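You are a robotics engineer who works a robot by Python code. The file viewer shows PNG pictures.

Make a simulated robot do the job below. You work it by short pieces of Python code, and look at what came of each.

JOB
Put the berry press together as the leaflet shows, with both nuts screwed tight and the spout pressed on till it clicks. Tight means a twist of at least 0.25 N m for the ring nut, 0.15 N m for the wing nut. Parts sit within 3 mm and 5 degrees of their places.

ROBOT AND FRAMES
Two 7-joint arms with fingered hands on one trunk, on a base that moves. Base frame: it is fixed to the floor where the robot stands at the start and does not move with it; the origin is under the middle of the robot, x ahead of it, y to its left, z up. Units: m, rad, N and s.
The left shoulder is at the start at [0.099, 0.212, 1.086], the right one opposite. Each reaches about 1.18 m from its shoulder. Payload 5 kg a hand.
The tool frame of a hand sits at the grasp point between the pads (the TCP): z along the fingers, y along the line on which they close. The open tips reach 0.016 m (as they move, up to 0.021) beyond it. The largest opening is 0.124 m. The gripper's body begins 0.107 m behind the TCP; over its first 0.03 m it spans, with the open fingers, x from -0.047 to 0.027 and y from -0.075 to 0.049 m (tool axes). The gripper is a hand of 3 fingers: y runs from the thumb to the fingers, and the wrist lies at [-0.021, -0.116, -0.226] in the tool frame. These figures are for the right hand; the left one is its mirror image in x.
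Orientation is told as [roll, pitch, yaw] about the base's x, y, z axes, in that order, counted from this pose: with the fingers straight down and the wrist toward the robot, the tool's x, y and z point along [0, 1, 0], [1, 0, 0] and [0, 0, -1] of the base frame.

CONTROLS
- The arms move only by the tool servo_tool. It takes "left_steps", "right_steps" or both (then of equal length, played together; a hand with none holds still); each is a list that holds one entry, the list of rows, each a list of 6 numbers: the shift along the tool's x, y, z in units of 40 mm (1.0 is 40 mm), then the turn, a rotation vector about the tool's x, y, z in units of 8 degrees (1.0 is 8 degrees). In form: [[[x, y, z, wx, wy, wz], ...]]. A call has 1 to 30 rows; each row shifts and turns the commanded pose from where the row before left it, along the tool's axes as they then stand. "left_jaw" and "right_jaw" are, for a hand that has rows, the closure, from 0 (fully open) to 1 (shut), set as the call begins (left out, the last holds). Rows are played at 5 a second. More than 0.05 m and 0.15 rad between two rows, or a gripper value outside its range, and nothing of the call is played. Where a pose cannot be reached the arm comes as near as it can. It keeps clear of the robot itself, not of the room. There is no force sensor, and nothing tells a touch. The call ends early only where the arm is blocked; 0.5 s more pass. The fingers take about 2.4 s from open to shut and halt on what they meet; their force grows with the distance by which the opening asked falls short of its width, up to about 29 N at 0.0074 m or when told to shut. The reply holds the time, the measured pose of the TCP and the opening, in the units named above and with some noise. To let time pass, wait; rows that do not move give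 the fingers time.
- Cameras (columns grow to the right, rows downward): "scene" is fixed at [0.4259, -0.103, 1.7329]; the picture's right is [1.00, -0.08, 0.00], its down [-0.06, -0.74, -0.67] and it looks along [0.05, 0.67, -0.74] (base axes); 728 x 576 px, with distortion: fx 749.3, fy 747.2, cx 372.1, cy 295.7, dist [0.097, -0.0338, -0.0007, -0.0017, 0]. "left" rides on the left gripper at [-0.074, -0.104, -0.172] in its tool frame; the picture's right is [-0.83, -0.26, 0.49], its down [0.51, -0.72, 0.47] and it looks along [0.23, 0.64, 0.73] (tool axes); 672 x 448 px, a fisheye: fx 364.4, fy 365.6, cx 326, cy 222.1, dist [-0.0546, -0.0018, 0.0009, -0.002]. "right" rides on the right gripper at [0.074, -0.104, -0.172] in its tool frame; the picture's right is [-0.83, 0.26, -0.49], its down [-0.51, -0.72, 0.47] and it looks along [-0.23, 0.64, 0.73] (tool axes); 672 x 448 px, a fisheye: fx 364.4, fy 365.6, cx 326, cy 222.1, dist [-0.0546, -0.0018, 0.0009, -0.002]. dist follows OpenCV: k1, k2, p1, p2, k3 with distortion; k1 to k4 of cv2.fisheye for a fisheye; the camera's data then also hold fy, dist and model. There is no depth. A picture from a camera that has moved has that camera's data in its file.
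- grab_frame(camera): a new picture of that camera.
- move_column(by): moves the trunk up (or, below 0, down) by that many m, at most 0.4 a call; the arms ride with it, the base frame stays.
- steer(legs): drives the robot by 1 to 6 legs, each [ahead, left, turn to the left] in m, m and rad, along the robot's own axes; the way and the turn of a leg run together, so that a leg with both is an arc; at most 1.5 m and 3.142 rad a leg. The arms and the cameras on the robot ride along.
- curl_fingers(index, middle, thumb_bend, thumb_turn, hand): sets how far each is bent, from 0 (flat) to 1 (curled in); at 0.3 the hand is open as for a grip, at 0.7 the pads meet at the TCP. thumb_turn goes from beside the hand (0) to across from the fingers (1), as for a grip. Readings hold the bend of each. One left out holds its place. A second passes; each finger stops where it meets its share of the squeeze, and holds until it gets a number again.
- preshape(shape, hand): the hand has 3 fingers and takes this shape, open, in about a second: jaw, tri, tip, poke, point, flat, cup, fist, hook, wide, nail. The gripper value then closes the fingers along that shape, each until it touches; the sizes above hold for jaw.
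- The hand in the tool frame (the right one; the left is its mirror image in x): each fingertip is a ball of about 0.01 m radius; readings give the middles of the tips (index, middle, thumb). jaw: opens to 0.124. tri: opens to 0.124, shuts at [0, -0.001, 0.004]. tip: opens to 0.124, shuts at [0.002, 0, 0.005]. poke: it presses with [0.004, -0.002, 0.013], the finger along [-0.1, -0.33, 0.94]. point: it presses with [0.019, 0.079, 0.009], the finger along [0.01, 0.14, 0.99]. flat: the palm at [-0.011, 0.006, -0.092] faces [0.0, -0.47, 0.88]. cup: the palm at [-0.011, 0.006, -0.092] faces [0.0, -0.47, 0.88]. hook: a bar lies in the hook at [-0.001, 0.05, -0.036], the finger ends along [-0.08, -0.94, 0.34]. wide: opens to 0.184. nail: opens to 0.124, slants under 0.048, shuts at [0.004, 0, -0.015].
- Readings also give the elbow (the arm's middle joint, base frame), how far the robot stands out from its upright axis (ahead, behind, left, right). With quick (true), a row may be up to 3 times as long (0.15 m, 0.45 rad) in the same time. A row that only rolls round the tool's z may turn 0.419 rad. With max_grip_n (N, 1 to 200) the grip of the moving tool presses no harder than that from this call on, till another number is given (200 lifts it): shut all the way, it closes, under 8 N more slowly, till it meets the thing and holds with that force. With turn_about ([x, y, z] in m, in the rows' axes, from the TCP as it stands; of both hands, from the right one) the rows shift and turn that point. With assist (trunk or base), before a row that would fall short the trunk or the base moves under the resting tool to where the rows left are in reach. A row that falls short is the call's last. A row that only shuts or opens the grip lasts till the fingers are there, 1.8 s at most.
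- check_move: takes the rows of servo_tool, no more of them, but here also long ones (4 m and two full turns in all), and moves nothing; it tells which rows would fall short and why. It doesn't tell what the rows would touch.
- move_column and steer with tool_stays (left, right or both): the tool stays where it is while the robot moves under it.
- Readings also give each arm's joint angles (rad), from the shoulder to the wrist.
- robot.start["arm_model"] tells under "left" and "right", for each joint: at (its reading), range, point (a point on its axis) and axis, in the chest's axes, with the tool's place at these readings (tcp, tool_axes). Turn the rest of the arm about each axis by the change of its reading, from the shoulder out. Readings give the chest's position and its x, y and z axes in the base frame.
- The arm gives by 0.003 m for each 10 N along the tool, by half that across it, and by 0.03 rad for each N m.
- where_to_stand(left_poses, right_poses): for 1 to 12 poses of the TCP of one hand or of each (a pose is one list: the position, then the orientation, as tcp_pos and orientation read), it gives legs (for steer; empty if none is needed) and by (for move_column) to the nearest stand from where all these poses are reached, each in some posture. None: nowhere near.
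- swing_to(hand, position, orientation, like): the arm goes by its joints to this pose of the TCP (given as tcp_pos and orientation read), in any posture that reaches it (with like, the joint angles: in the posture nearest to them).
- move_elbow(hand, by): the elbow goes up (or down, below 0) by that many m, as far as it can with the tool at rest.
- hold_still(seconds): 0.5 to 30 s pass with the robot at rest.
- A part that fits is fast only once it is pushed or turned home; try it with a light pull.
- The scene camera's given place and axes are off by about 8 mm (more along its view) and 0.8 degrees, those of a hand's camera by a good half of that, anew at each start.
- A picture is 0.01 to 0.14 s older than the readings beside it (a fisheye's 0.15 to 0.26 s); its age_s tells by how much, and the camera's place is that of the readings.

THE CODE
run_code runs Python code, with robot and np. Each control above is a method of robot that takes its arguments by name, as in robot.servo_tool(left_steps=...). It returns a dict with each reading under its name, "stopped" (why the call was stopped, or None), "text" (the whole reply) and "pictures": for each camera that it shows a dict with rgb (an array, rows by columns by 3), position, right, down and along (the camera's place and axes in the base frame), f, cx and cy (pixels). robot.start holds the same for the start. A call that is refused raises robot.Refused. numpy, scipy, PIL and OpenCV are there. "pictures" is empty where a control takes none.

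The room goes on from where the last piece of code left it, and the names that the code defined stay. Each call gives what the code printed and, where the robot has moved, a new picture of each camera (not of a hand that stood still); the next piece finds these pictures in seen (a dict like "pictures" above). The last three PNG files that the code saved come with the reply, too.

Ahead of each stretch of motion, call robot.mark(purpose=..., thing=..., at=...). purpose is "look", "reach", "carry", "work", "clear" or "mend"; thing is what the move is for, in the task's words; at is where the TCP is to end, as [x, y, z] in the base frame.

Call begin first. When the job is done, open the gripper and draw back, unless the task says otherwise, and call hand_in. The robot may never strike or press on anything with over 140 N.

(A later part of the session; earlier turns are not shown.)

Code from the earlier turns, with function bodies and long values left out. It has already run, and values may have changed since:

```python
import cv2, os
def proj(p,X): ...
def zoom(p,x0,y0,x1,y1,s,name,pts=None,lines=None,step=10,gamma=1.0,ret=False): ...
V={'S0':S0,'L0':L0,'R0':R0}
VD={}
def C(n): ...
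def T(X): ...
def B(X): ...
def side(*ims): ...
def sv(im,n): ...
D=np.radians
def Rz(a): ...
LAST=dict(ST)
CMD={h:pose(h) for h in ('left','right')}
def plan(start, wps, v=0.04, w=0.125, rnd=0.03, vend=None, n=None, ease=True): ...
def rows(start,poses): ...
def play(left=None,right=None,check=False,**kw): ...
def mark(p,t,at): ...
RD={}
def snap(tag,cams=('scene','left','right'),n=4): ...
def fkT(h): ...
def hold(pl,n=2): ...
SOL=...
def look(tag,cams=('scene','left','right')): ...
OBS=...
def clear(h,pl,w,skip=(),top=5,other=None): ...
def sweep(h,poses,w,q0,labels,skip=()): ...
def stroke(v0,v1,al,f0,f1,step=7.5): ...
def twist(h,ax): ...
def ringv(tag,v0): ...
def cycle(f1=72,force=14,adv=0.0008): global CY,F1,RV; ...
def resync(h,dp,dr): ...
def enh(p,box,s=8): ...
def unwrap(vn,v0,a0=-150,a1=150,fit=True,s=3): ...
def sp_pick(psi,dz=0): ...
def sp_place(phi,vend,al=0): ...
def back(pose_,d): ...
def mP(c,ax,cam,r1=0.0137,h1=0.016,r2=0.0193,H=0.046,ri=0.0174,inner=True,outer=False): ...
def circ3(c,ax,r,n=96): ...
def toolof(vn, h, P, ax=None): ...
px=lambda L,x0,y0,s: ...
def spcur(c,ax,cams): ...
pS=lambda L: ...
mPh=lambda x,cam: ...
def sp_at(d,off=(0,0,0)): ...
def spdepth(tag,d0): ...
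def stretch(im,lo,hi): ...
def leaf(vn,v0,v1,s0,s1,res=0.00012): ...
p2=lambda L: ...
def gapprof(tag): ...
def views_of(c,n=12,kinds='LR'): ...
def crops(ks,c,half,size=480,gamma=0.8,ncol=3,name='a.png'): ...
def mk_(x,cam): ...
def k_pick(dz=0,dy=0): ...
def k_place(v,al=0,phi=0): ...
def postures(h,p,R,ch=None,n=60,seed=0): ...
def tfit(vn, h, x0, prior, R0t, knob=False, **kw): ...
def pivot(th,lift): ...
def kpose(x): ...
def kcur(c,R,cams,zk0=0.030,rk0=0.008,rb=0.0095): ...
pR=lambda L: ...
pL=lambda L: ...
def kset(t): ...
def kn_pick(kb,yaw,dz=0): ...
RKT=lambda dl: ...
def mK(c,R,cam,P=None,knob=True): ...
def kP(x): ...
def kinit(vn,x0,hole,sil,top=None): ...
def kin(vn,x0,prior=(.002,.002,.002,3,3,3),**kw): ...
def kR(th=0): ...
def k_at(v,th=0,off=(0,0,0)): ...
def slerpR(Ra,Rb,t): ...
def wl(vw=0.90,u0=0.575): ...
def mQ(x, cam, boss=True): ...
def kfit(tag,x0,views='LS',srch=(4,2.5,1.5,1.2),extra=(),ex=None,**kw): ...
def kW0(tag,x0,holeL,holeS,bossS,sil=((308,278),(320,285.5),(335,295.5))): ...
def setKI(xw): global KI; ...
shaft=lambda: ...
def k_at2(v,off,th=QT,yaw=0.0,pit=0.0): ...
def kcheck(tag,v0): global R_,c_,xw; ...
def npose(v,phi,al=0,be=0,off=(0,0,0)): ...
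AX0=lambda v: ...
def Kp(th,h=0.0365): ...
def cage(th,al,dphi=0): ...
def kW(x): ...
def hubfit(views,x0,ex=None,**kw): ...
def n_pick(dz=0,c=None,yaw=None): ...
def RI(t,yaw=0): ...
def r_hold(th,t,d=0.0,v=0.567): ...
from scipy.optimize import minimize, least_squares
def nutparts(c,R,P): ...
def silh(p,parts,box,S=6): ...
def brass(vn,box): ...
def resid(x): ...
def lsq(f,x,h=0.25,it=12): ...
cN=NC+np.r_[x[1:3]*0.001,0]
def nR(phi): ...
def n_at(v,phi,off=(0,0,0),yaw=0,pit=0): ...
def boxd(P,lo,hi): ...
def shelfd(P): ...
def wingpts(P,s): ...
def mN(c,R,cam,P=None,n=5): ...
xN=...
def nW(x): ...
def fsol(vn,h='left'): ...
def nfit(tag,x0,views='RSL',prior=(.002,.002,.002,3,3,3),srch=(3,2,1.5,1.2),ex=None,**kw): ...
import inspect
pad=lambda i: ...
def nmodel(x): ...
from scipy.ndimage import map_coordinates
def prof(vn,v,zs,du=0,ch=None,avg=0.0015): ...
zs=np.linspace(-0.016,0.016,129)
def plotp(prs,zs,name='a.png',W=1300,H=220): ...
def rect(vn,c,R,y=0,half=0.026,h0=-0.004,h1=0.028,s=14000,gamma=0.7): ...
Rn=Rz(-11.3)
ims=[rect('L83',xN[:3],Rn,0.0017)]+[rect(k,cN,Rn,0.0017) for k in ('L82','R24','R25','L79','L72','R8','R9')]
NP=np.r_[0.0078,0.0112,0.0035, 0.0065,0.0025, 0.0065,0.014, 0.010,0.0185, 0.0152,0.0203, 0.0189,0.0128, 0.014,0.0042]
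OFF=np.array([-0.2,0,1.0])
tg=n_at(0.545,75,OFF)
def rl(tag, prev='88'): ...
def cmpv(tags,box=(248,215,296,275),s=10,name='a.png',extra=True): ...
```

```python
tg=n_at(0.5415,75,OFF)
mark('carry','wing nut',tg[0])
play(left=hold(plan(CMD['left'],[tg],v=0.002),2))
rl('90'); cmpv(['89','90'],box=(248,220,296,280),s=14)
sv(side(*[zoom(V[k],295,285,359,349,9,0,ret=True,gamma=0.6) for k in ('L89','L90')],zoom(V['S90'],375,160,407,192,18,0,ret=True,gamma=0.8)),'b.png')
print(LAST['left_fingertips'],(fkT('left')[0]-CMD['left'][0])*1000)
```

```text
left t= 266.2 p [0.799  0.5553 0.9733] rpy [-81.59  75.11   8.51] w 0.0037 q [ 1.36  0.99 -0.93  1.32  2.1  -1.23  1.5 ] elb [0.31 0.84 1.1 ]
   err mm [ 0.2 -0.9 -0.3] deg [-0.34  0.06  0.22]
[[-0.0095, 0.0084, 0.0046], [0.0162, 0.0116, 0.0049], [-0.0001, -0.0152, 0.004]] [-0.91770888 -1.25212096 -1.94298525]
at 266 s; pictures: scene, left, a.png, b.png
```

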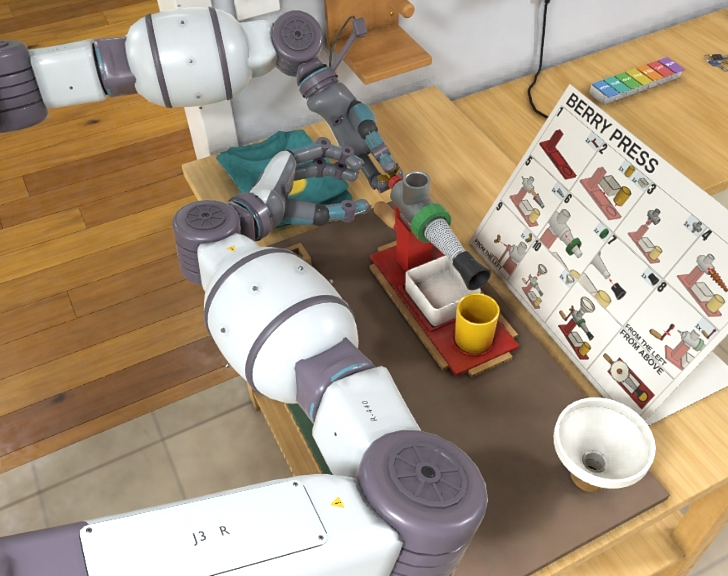

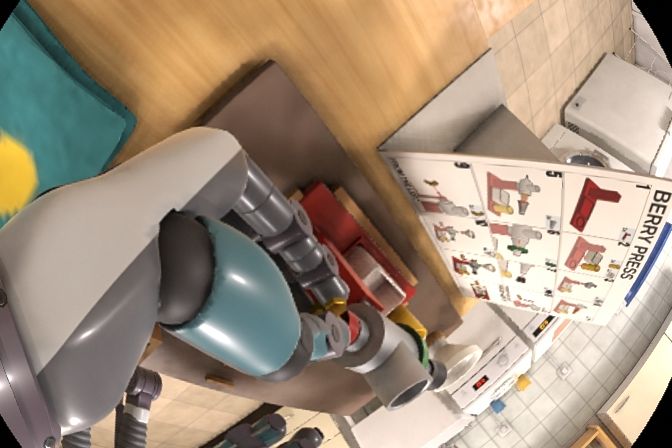

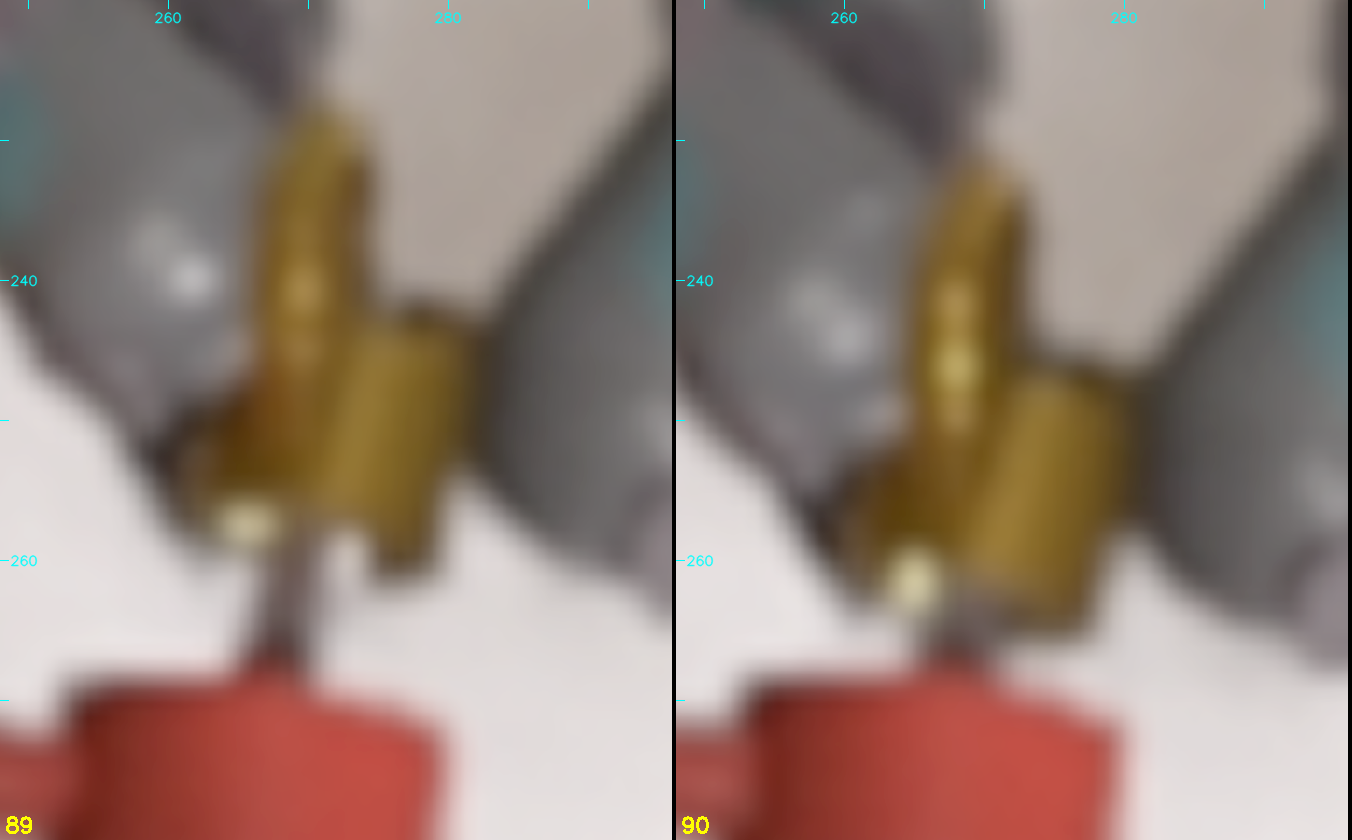

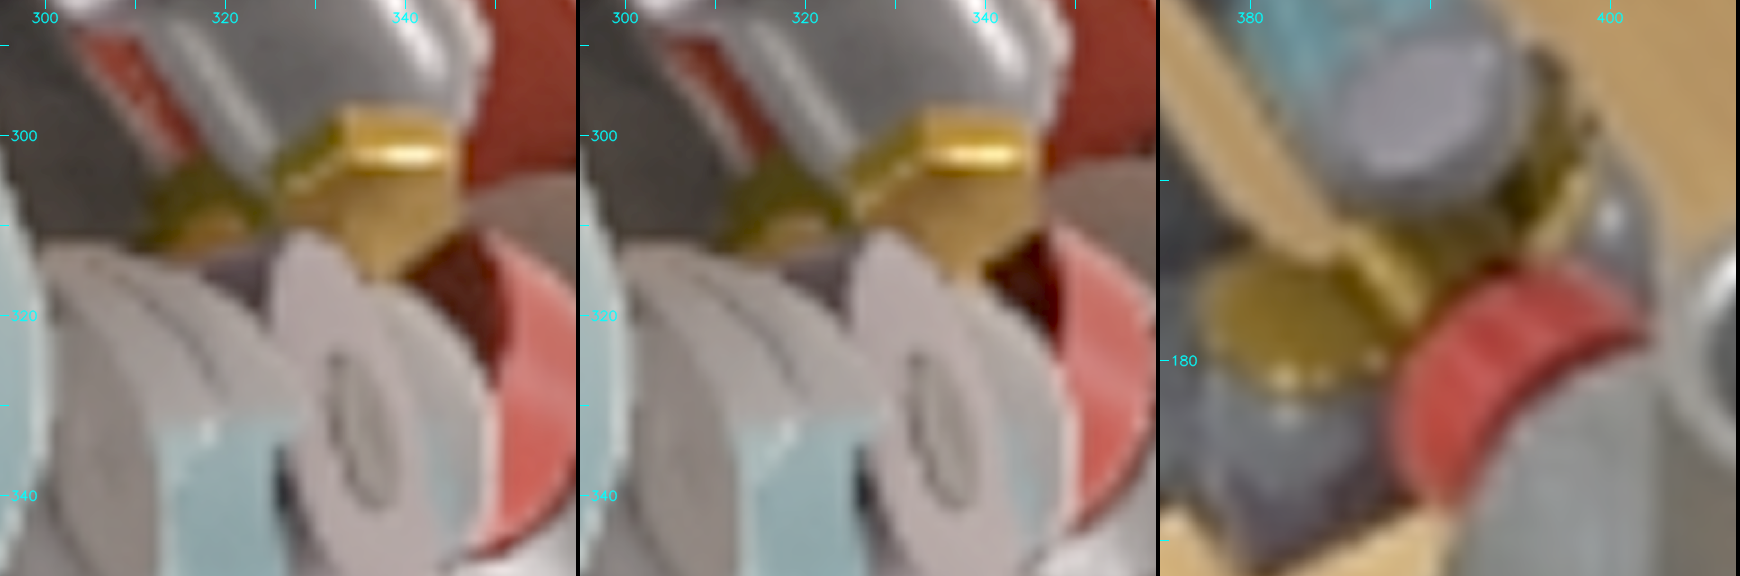

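```python
tg=n_at(0.538,75,OFF)
mark('carry','wing nut',tg[0])
play(left=hold(plan(CMD['left'],[tg],v=0.002),2))
rl('91'); cmpv(['90','91'],box=(248,225,296,285),s=14)
sv(side(*[zoom(V[k],295,285,359,349,9,0,ret=True,gamma=0.6) for k in ('L90','L91')],zoom(V['S91'],375,160,407,192,18,0,ret=True,gamma=0.8)),'b.png')
print(LAST['left_fingertips'],(fkT('left')[0]-CMD['left'][0])*1000)
```

```text
left t= 267.5 p [0.7987 0.5519 0.9716] rpy [-81.47  75.11   8.51] w 0.0043 q [ 1.36  0.99 -0.93  1.32  2.09 -1.23  1.51] elb [0.31 0.84 1.11]
   err mm [-0.1 -0.9 -2. ] deg [-0.31  0.07  0.11]
[[-0.0095, 0.0084, 0.0046], [0.0163, 0.0118, 0.0038], [-0.0001, -0.0152, 0.004]] [-0.91053451 -0.44998963 -0.96913785]
at 268 s; pictures: scene, left, a.png, b.png
```

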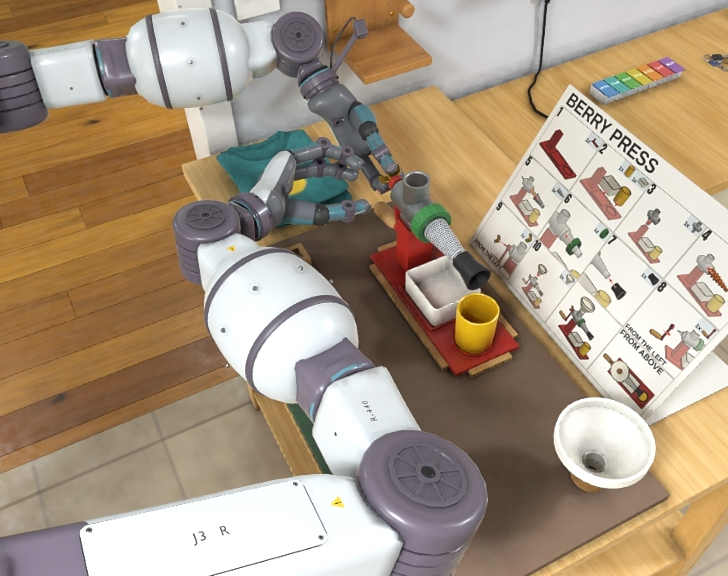

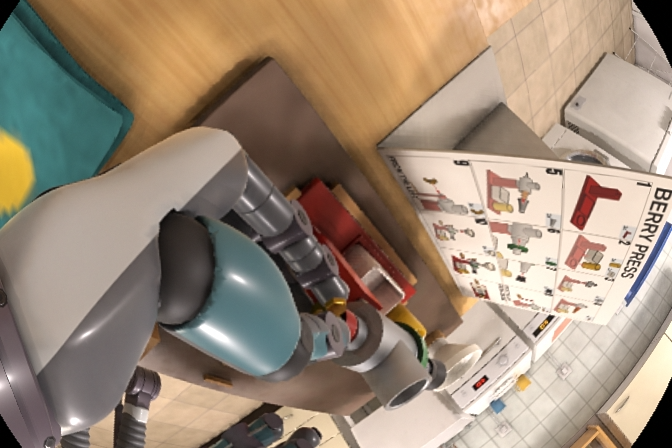

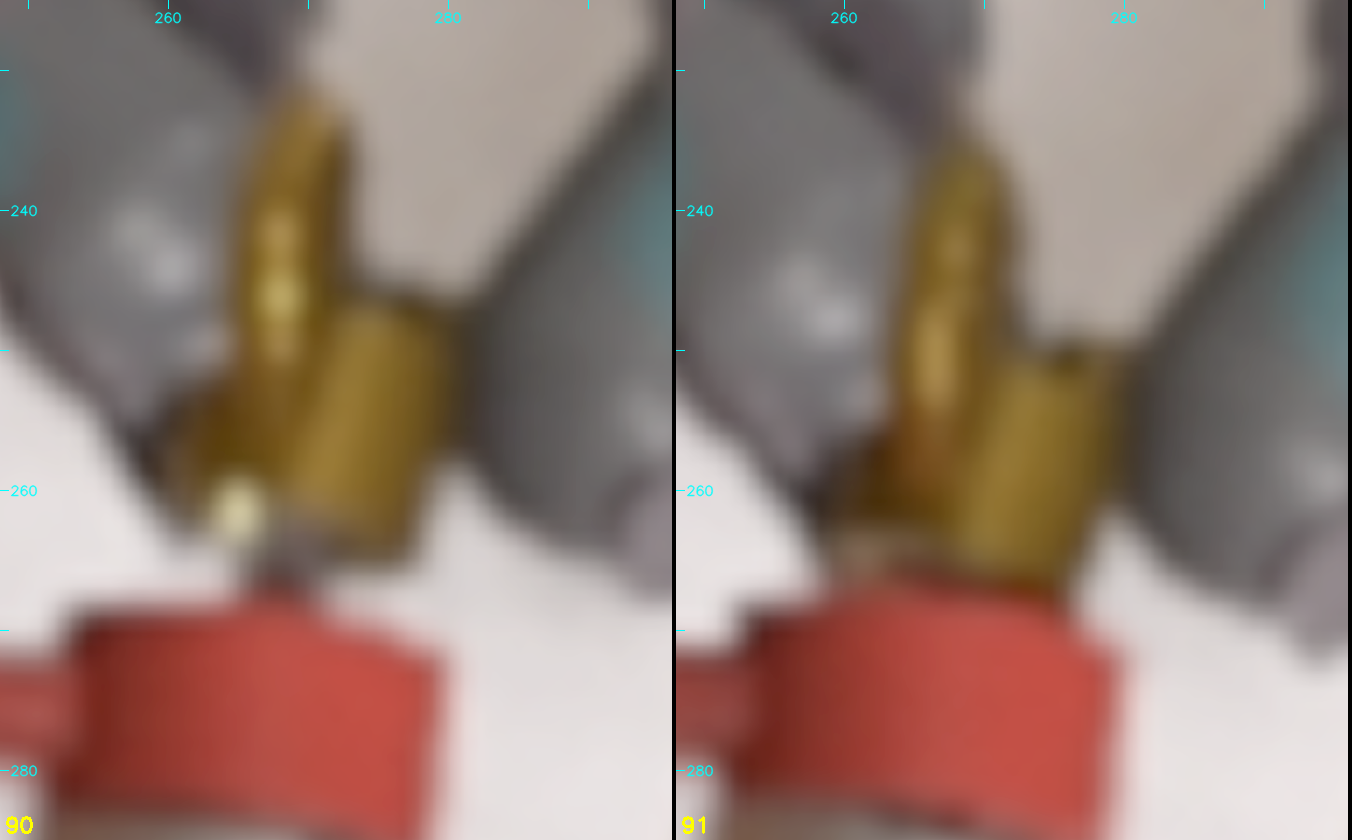

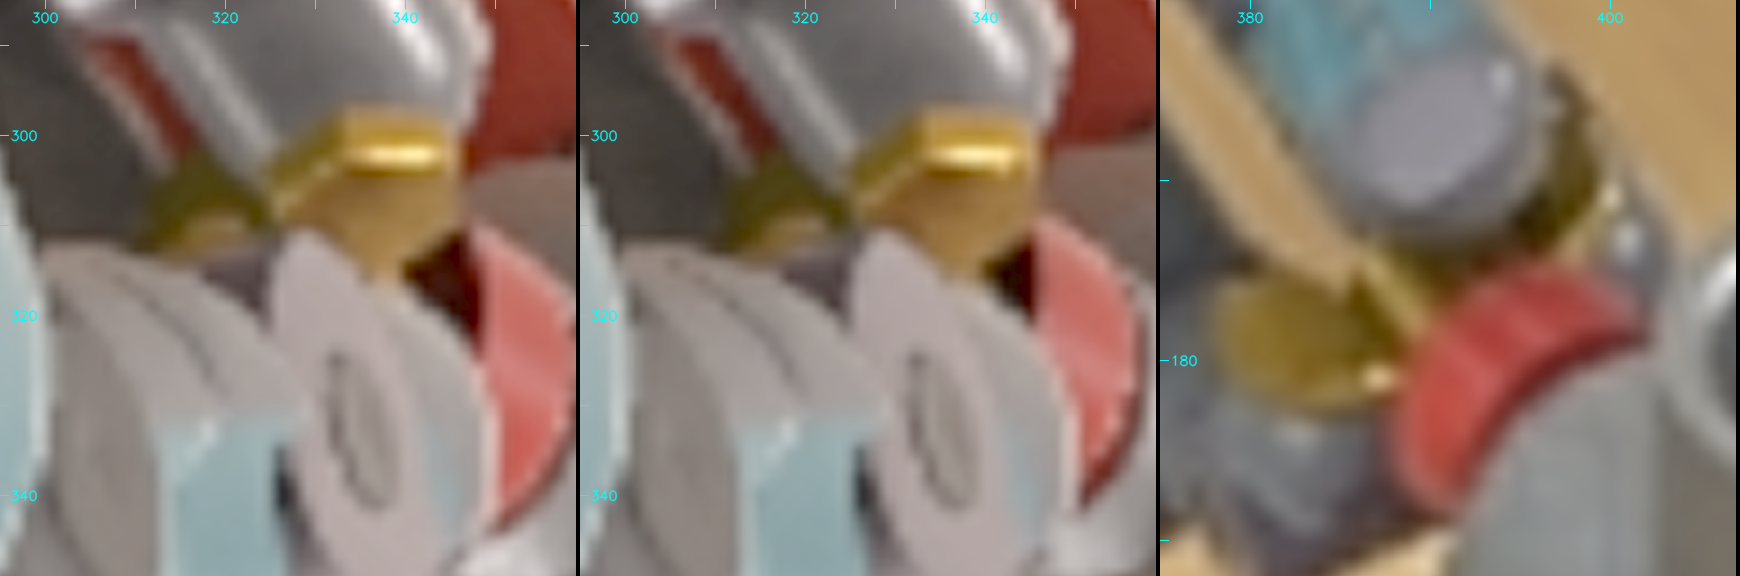

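```python
def shiftR(a,b,box,cam='R'):
    A=cv2.cvtColor(V[cam+a]['rgb'].astype(np.float32),cv2.COLOR_RGB2Lab) if False else V[cam+a]['rgb'].astype(float); Bm=V[cam+b]['rgb'].astype(float)
    x0_,y0_,x1_,y1_=box; Y,X=np.mgrid[y0_:y1_,x0_:x1_].astype(float)
    def f(d):
        r=[]
        for k in range(3): r.append(map_coordinates(Bm[:,:,k],[Y+d[1],X+d[0]],order=3)*d[2]-A[y0_:y1_,x0_:x1_,k])
        return np.concatenate([q.ravel() for q in r])/10
    best=min((least_squares(f,[-0.23*s,s,1],loss='soft_l1') for s in (0,3)),key=lambda s:s.cost); return best.x.round(2)
tg=n_at(0.536,75,OFF)
mark('work','wing nut',tg[0])
play(left=hold(plan(CMD['left'],[tg],v=0.001),2))
rl('92'); cmpv(['91','92'],box=(248,225,296,285),s=14)
sv(side(*[zoom(V[k],295,285,359,349,9,0,ret=True,gamma=0.6) for k in ('L91','L92')],zoom(V['S92'],375,160,407,192,18,0,ret=True,gamma=0.8)),'b.png')
print(LAST['left_fingertips'],(fkT('left')[0]-CMD['left'][0])*1000)
for a,b,dy in (('89','90',-7),('90','91',-3),('91','92',0)):
    print(a,b,'nut',shiftR(a,b,(266,232+dy,279,255+dy)),'thumb',shiftR(a,b,(283,225+dy,320,272+dy)),'hub',shiftR(a,b,(245,270,283,290)),'col',shiftR(a,b,(225,290,300,330)))
```

```text
left t= 268.8 p [0.7977 0.5507 0.9727] rpy [-81.47  75.11   8.46] w 0.0045 q [ 1.36  0.99 -0.93  1.33  2.09 -1.23  1.51] elb [0.31 0.84 1.11]
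   err mm [-1.1 -0.1 -0.9] deg [-0.31  0.07  0.06]
[[-0.0095, 0.0084, 0.0046], [0.0163, 0.0118, 0.0038], [-0.0001, -0.0152, 0.004]] [-0.47530062 -0.14470803 -1.96281032]
89 90 nut [-1.3   3.8   0.99] thumb [-1.14  3.97  0.98] hub [ 0.05 -0.29  0.99] col [-0.01  0.01  0.99]
90 91 nut [-0.96  3.79  1.01] thumb [-0.78  3.52  0.97] hub [ 0.03 -0.31  1.  ] col [0.05 0.11 1.01]
91 92 nut [-0.73  1.47  1.  ] thumb [-0.55  2.15  1.  ] hub [ 0.14 -0.02  1.01] col [0.06 0.08 1.02]
at 269 s; pictures: scene, a.png, b.png
```

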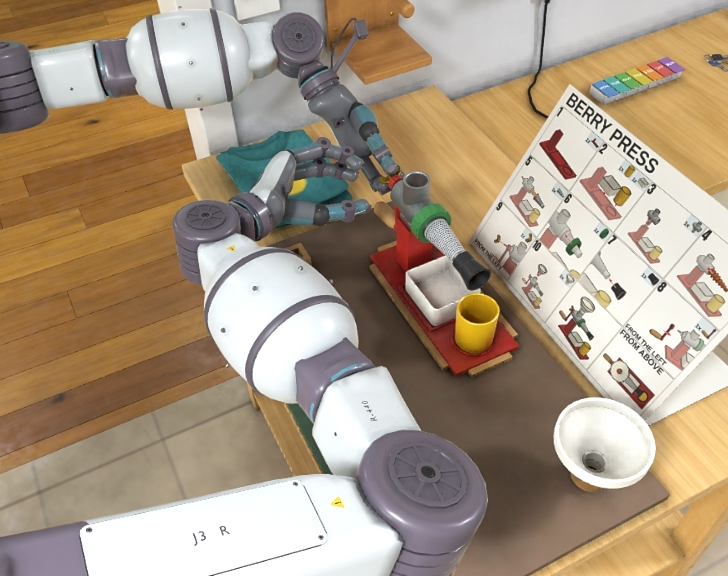

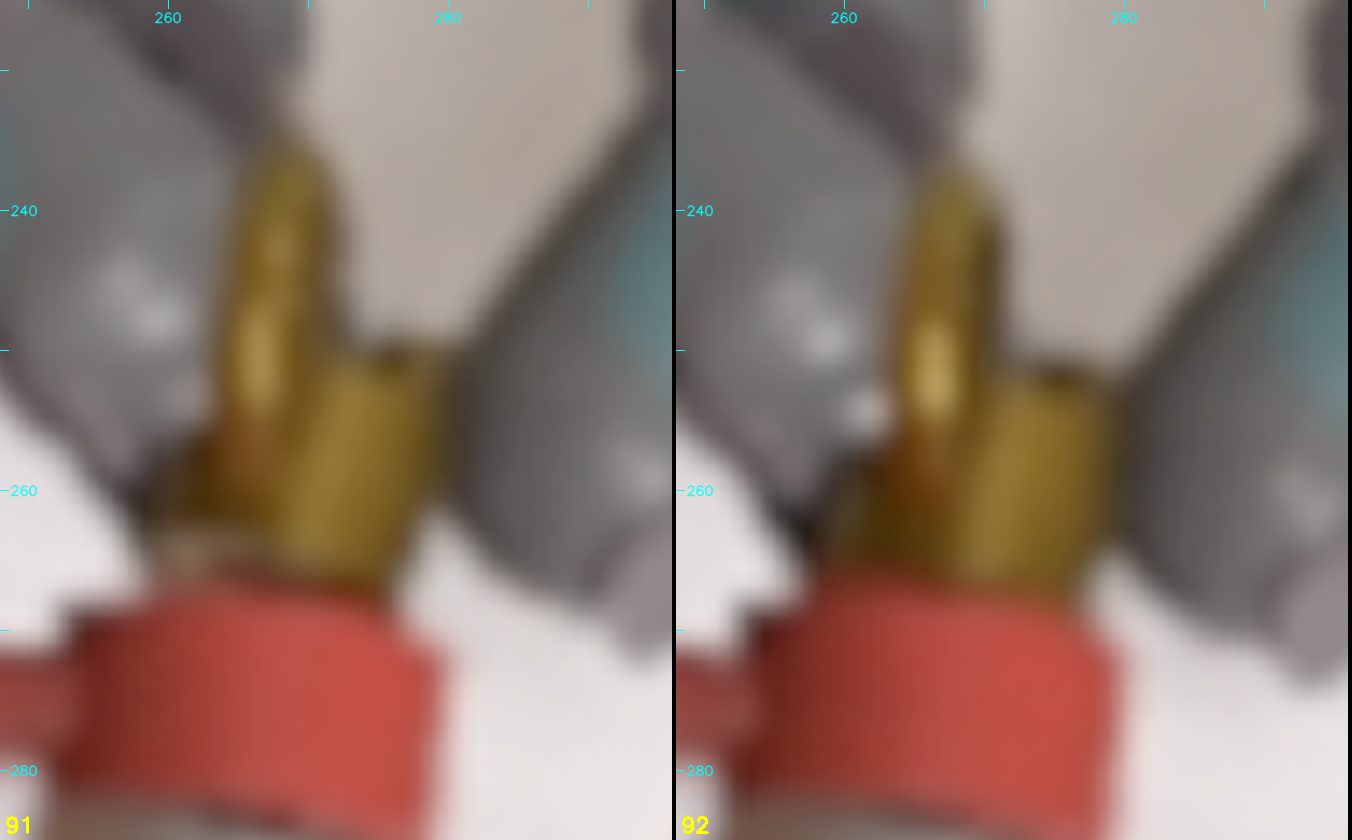

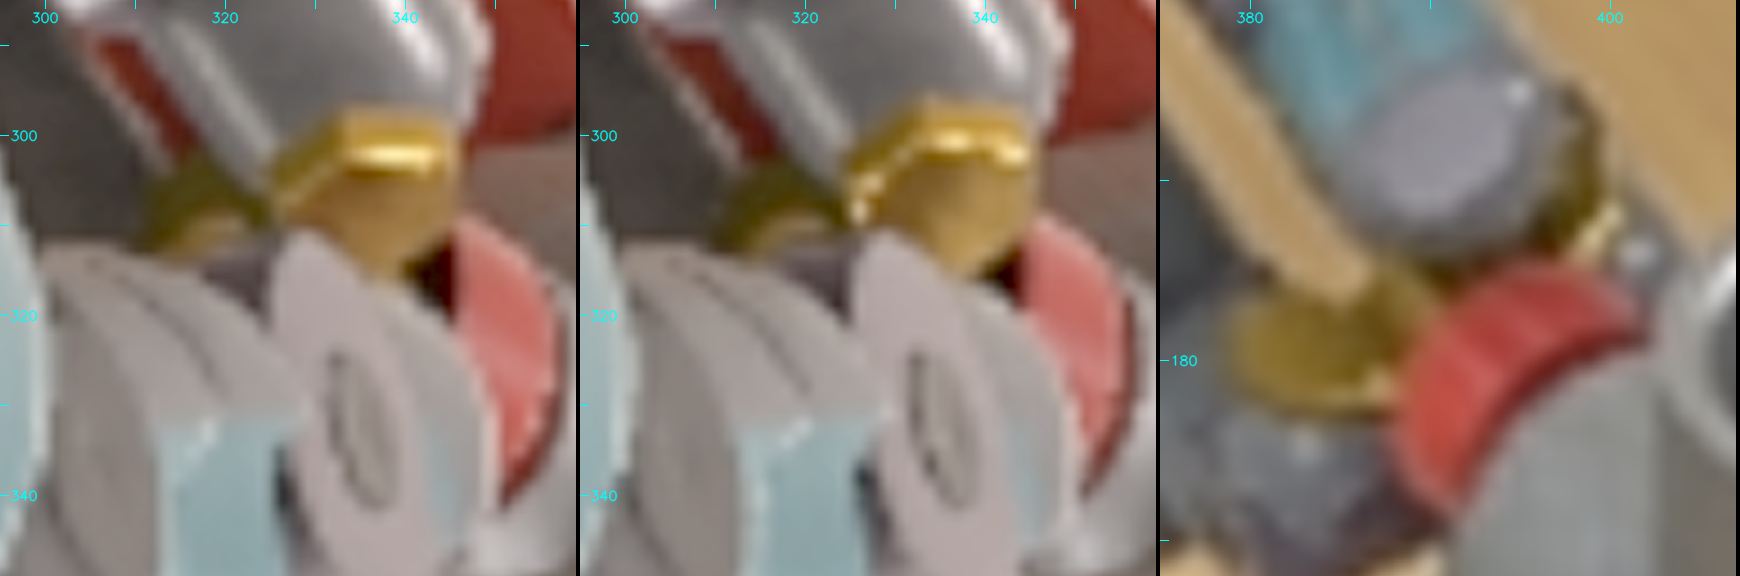

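```python
wp=[n_at(0.536-0.0008*(75-f)/80,f,OFF) for f in np.linspace(75,-5,17)[1:]]
pl=plan(CMD['left'],wp,v=0.02,w=D(7),rnd=0)
print(len(pl)); play(left=pl,check=True)
print(clear('left',pl,0.01))
print(SOL.keys(),OBS.keys() if hasattr(OBS,'keys') else OBS)
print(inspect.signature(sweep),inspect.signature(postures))
```

```text
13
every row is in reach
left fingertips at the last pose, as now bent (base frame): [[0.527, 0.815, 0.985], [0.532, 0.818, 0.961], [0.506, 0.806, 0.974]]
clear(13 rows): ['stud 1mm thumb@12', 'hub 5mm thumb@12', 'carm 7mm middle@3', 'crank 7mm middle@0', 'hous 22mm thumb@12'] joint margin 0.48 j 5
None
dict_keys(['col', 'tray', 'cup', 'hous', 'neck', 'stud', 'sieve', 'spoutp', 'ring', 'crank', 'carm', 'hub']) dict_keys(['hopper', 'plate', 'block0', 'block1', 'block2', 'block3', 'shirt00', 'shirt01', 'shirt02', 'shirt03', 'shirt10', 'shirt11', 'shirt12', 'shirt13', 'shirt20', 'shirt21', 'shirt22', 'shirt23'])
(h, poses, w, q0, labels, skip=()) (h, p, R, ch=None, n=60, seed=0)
at 269 s; pictures: scene
```

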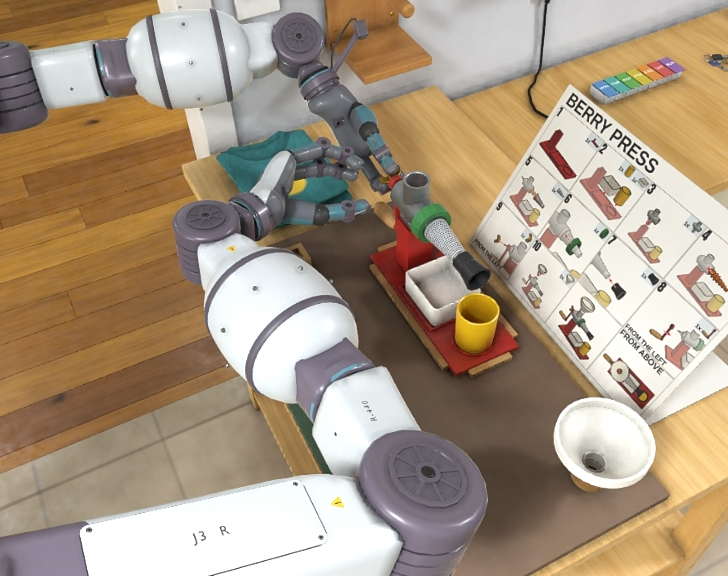

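```python
for fe in (-15,-25,-35,-45,-60):
    wp=[n_at(0.536,f,OFF) for f in np.linspace(75,fe,17)[1:]]
    pl2=plan(CMD['left'],wp,v=0.02,w=D(7),rnd=0)
    print(fe,end=' '); clear('left',pl2,0.01)
    r=robot.check_move(left_steps=[rows(CMD['left'],pl2)]); print(r['text'][:260].split('\n')[0])
print(robot.start['arm_model']['left'])
```

```text
-15 clear(15 rows): ['stud 1mm thumb@14', 'shirt11 1mm wrist@14', 'shirt12 1mm wrist@14', 'shirt01 1mm wrist@14', 'shirt02 2mm wrist@14'] joint margin 0.45 j 5
every row is in reach
-25 clear(16 rows): ['shirt11 -18mm wrist@15', 'shirt12 -18mm wrist@15', 'shirt01 -17mm wrist@15', 'shirt02 -14mm wrist@15', 'shirt21 -14mm wrist@15'] joint margin 0.42 j 5
every row is in reach
-35 clear(18 rows): ['shirt11 -36mm wrist@17', 'shirt12 -36mm wrist@17', 'shirt21 -35mm wrist@17', 'shirt22 -31mm wrist@17', 'shirt01 -27mm wrist@17'] joint margin 0.4 j 5
every row is in reach
-45 clear(19 rows): ['shirt11 -51mm wrist@18', 'shirt21 -51mm wrist@18', 'shirt22 -50mm wrist@18', 'shirt12 -50mm wrist@18', 'shirt01 -36mm ball@18'] joint margin 0.38 j 5
every row is in reach
-60 clear(21 rows): ['shirt21 -67mm wrist@20', 'shirt22 -64mm wrist@19', 'shirt01 -63mm ball@20', 'shirt00 -56mm ball@20', 'shirt11 -56mm wrist@18'] joint margin 0.35 j 5
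every row is in reach
{'at': [0.39008, 1.21004, 1.13569, 2.02685, 1.45787, -1.86104, 0.13038], 'range': [[-1.15192, 2.96706], [-0.40143, 2.56563], [-2.56563, 2.56563], [0.03491, 2.51327], [-2.86234, 2.86234], [-2.00713, 2.00713], [-3.00197, 3.00197]], 'point': [[0.02, 0.1279, 0.0], [0.02, 0.2117, 0.0], [0.0393, 0.346, -0.0469], [0.0866, 0.6708, -0.1223], [0.0922, 0.6884, 0.0223], [0.0926, 0.651, 0.3203], [0.1452, 0.651, 0.3044]], 'axis': [[0.0, -1.0, 0.0], [0.9249, 0.0, 0.3802], [-0.1342, -0.9356, 0.3266], [0.9887, -0.1488, -0.0199], [-0.0012, 0.1246, -0.9922], [-0.0377, -0.9915, -0.1245], [-0.9571, 0.0, 0.2897]], 'slides': [False, False, False, False, False, False, False], 'tcp': [0.3191, 0.6297, 0.2065], 'tool_axes': [[0.0, 1.0, 0.0], [0.8074, 0.0, 0.5901], [0.5901, 0.0, -0.8074]]}
at 269 s; pictures: scene
```

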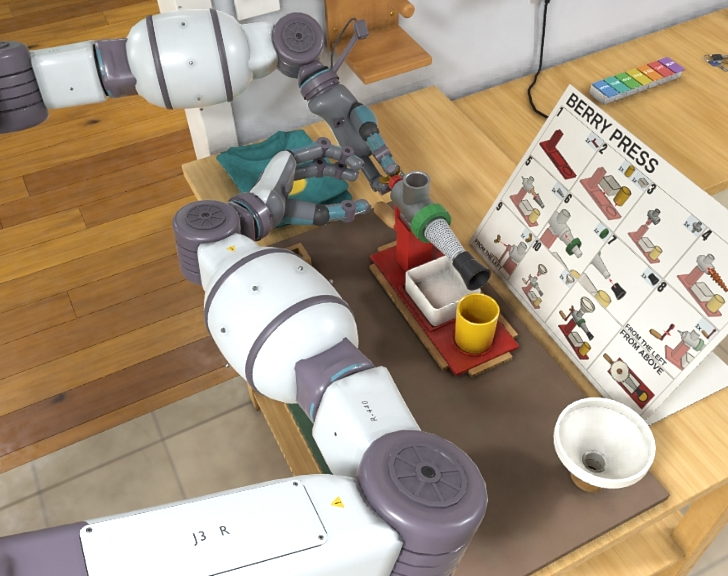

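```python
mark('work','wing nut',pl[-1][0])
play(left=hold(pl,2))
look('93',('scene','left')); rl('93r'); V['R93']=V['R93r']; VD['R93']=VD['R93r']; RD['R93']=RD['R93r']
cmpv(['92','93'],box=(236,215,306,295),s=10)
sv(side(*[zoom(V[k],295,285,359,349,9,0,ret=True,gamma=0.6) for k in ('L92','L93')],zoom(V['S93'],375,160,407,192,18,0,ret=True,gamma=0.8)),'b.png')
print(LAST['left_fingertips'],(fkT('left')[0]-CMD['left'][0])*1000)
print('hub',shiftR('92','93',(245,270,283,290)),'arm',shiftR('92','93',(170,255,245,285)),'col',shiftR('92','93',(225,290,300,330)))
```

```text
left t= 271.9 p [0.7945 0.5499 0.9754] rpy [-90.13  -4.58   2.38] w 0.0037 q [ 0.81  0.75 -0.27  1.39  2.38 -0.81 -0.03] elb [0.23 0.78 0.94]
   err mm [-0.5 -0.1 -0.6] deg [0.08 0.19 0.3 ]
L93 pts 15 edges 192 shift(table) mm [-0.  -1.7  0.8] rot mrad [ 1.7 -4.8  1.7] med 0.43
[[-0.008, 0.0096, 0.0047], [0.0145, 0.0114, 0.0031], [-0.0011, -0.0153, 0.004]] [ 0.18865567  0.09346791 -0.615631  ]
hub [-0.36  1.54  0.98] arm [0.15 4.14 0.98] col [-0.22 -0.15  0.92]
at 272 s; pictures: scene, left, a.png, b.png
```

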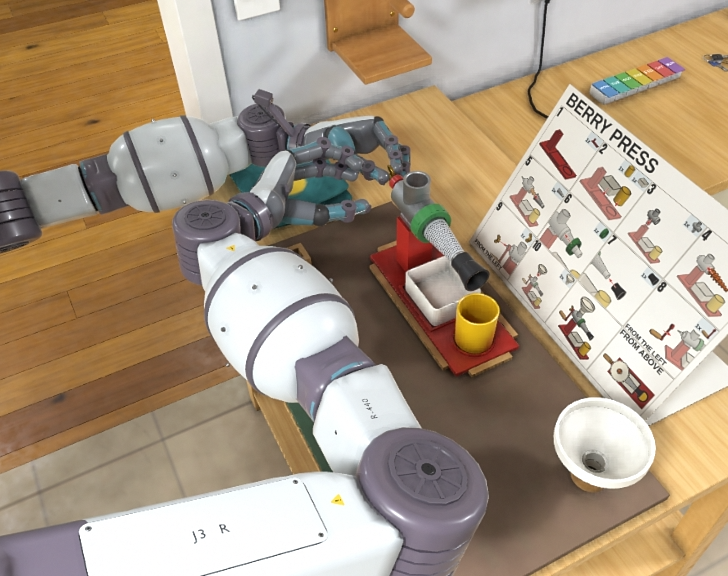

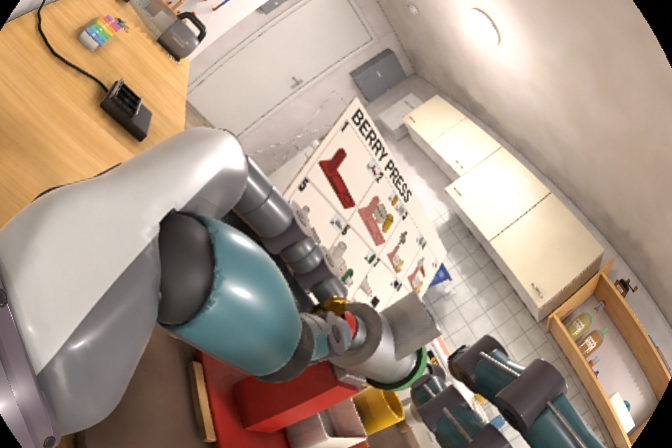

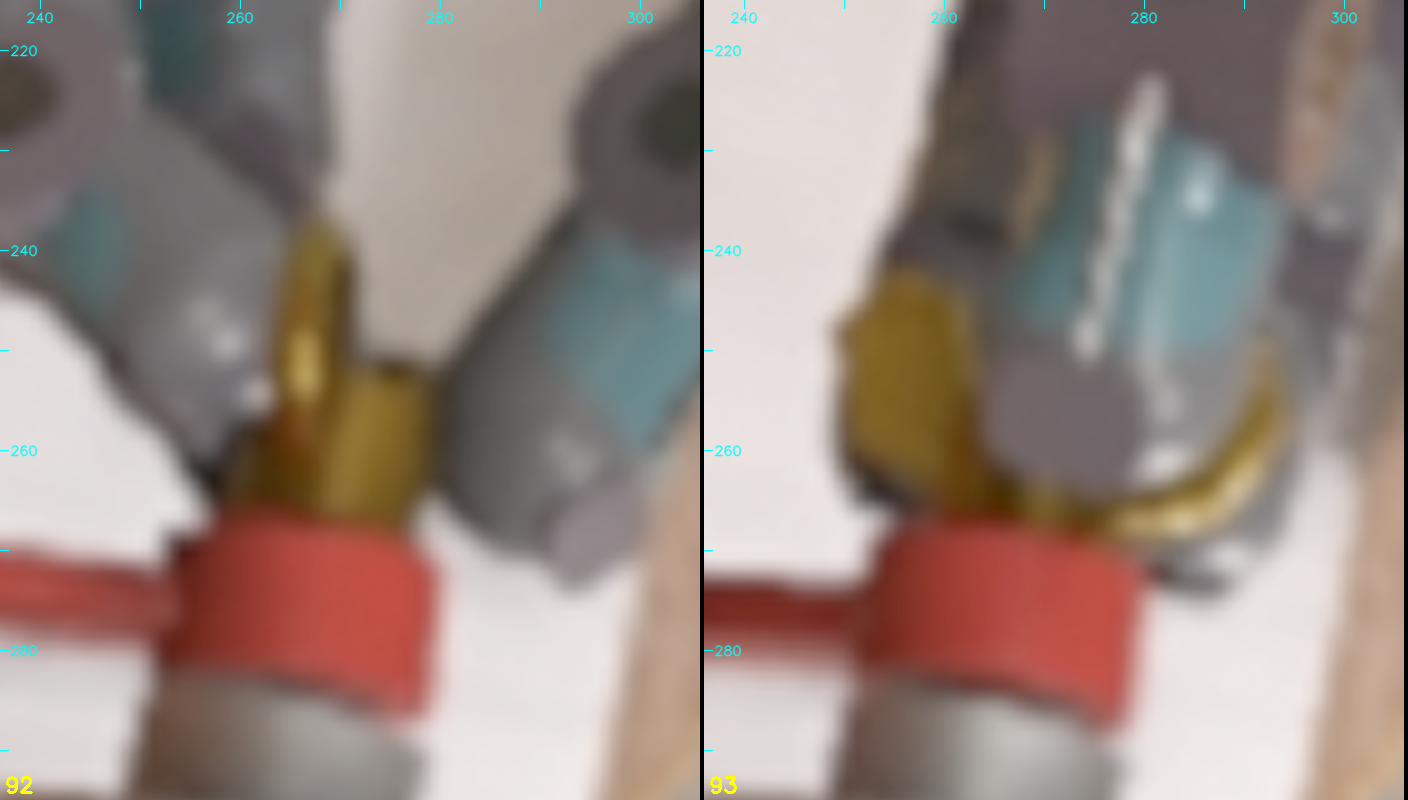

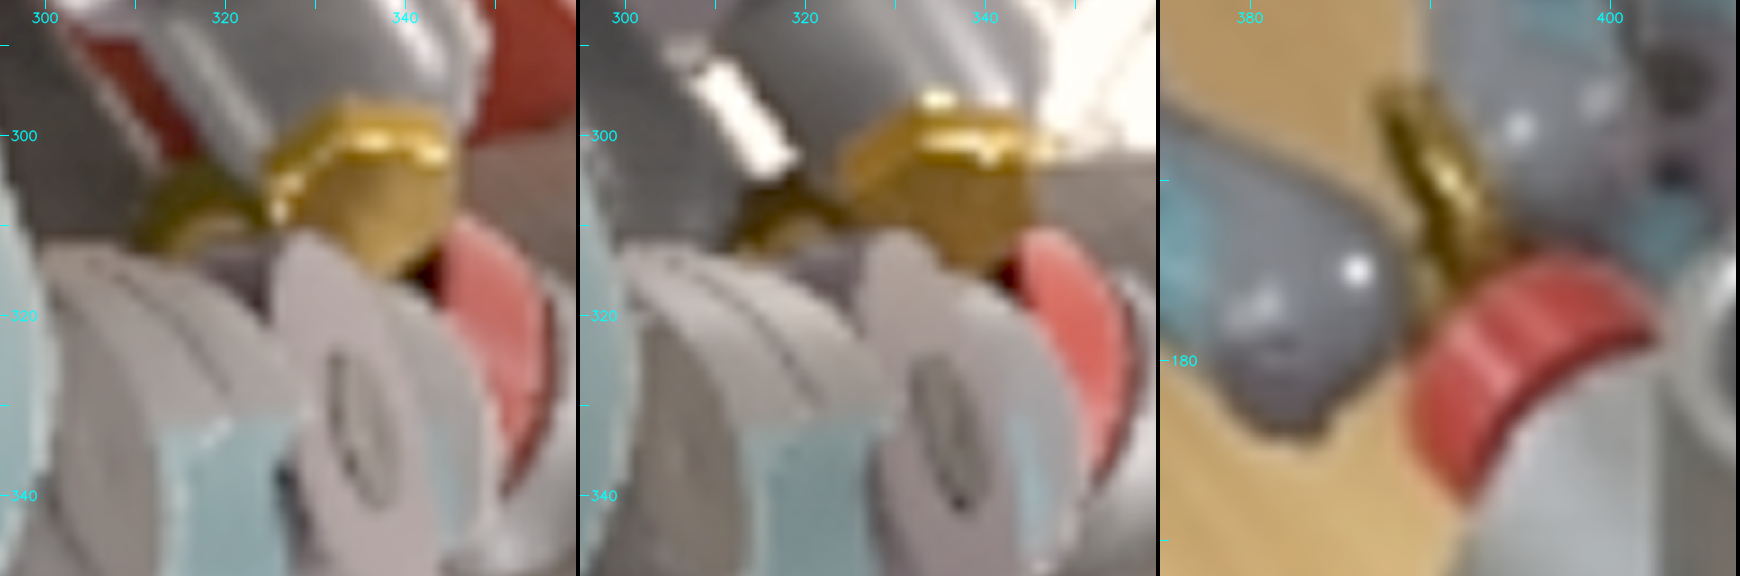

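```python
sv(side(zoom(V['R92'],130,160,350,340,4,0,ret=True,gamma=0.8),zoom(V['R93'],130,160,350,340,4,0,ret=True,gamma=0.8)),'a.png')
sv(side(zoom(V['S92'],350,150,460,260,7,0,ret=True,gamma=0.8),zoom(V['S93'],350,150,460,260,7,0,ret=True,gamma=0.8)),'b.png')
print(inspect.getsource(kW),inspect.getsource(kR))
for th in (90,100,110,120,135,150,170):
    P=AX0(0.56)+[-0.085*np.cos(D(th)),0,-0.085*np.sin(D(th))]; print(th,proj(C('R93'),B(P)).round(1),proj(C('S93'),B(P)).round(1))
```

```text
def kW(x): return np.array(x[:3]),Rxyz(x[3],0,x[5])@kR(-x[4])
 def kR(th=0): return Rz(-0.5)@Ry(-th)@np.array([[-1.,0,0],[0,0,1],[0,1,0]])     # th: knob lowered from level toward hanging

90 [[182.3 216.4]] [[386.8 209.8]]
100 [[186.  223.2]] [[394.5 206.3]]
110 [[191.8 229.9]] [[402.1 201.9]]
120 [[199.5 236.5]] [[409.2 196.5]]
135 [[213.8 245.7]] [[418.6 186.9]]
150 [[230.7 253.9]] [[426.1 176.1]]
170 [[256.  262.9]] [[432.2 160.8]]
at 272 s; pictures: a.png, b.png
```

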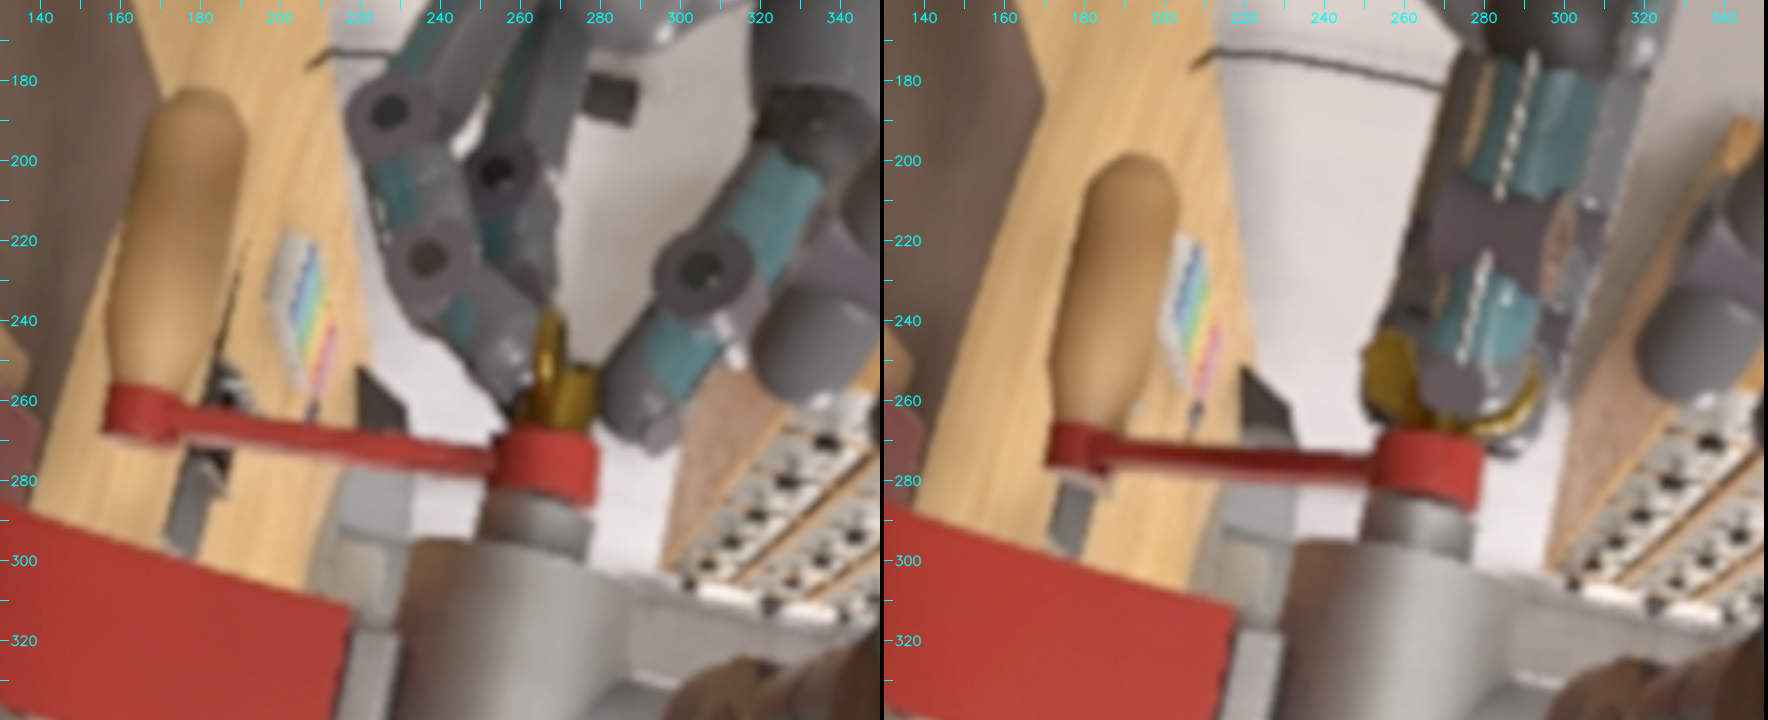

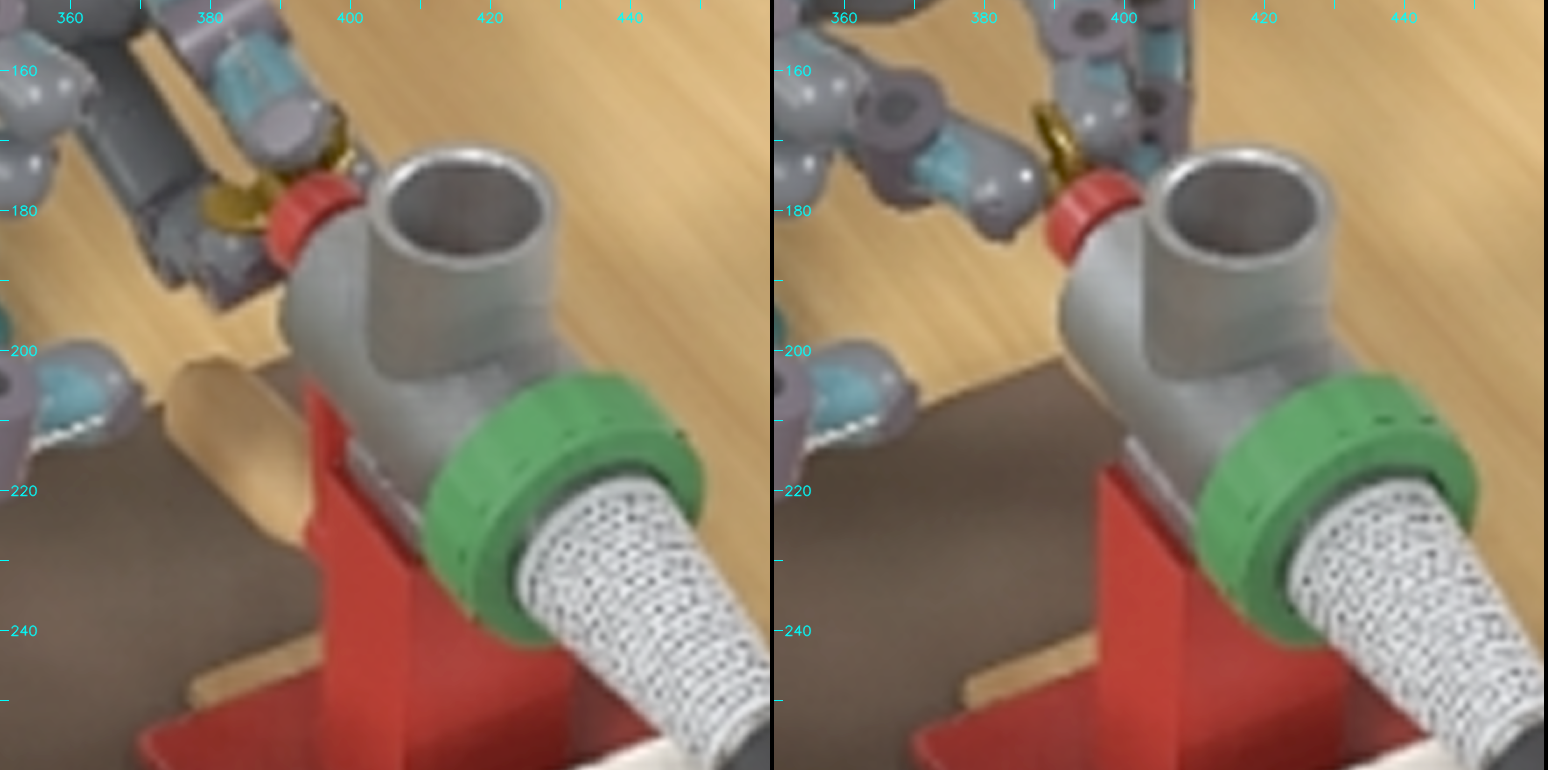

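```python
tg=n_at(0.5380,-5,OFF)
mark('work','wing nut',tg[0])
play(left=hold(plan(CMD['left'],[tg],v=0.0015),2))
rl('94')
cmpv(['93','94'],box=(236,215,306,295),s=10)
sv(side(*[zoom(V[k],295,285,359,349,9,0,ret=True,gamma=0.6) for k in ('L93','L94')],zoom(V['S94'],375,160,407,192,18,0,ret=True,gamma=0.8)),'b.png')
print(LAST['left_fingertips'],(fkT('left')[0]-CMD['left'][0])*1000)
print('wing',shiftR('93','94',(246,240,260,262)),'thumb',shiftR('93','94',(266,215,296,255)),'hub',shiftR('93','94',(245,270,283,290)),'arm',shiftR('93','94',(165,255,245,285)))
```

```text
left t= 273.2 p [0.7959 0.5492 0.9753] rpy [-90.13  -4.47   2.27] w 0.0043 q [ 0.81  0.75 -0.27  1.39  2.38 -0.81 -0.03] elb [0.23 0.78 0.94]
   err mm [ 1.  -3.7 -0.7] deg [0.08 0.31 0.19]
[[-0.008, 0.0096, 0.0047], [0.0149, 0.0121, 0.0049], [-0.0002, -0.0151, 0.0044]] [ 0.23462085 -1.90432821 -1.43433397]
wing [ 0.11 -0.22  1.01] thumb [-0.17 -0.94  0.99] hub [-0.01 -0.3   1.  ] arm [ 0.12 -0.11  1.  ]
at 273 s; pictures: scene, a.png, b.png
```

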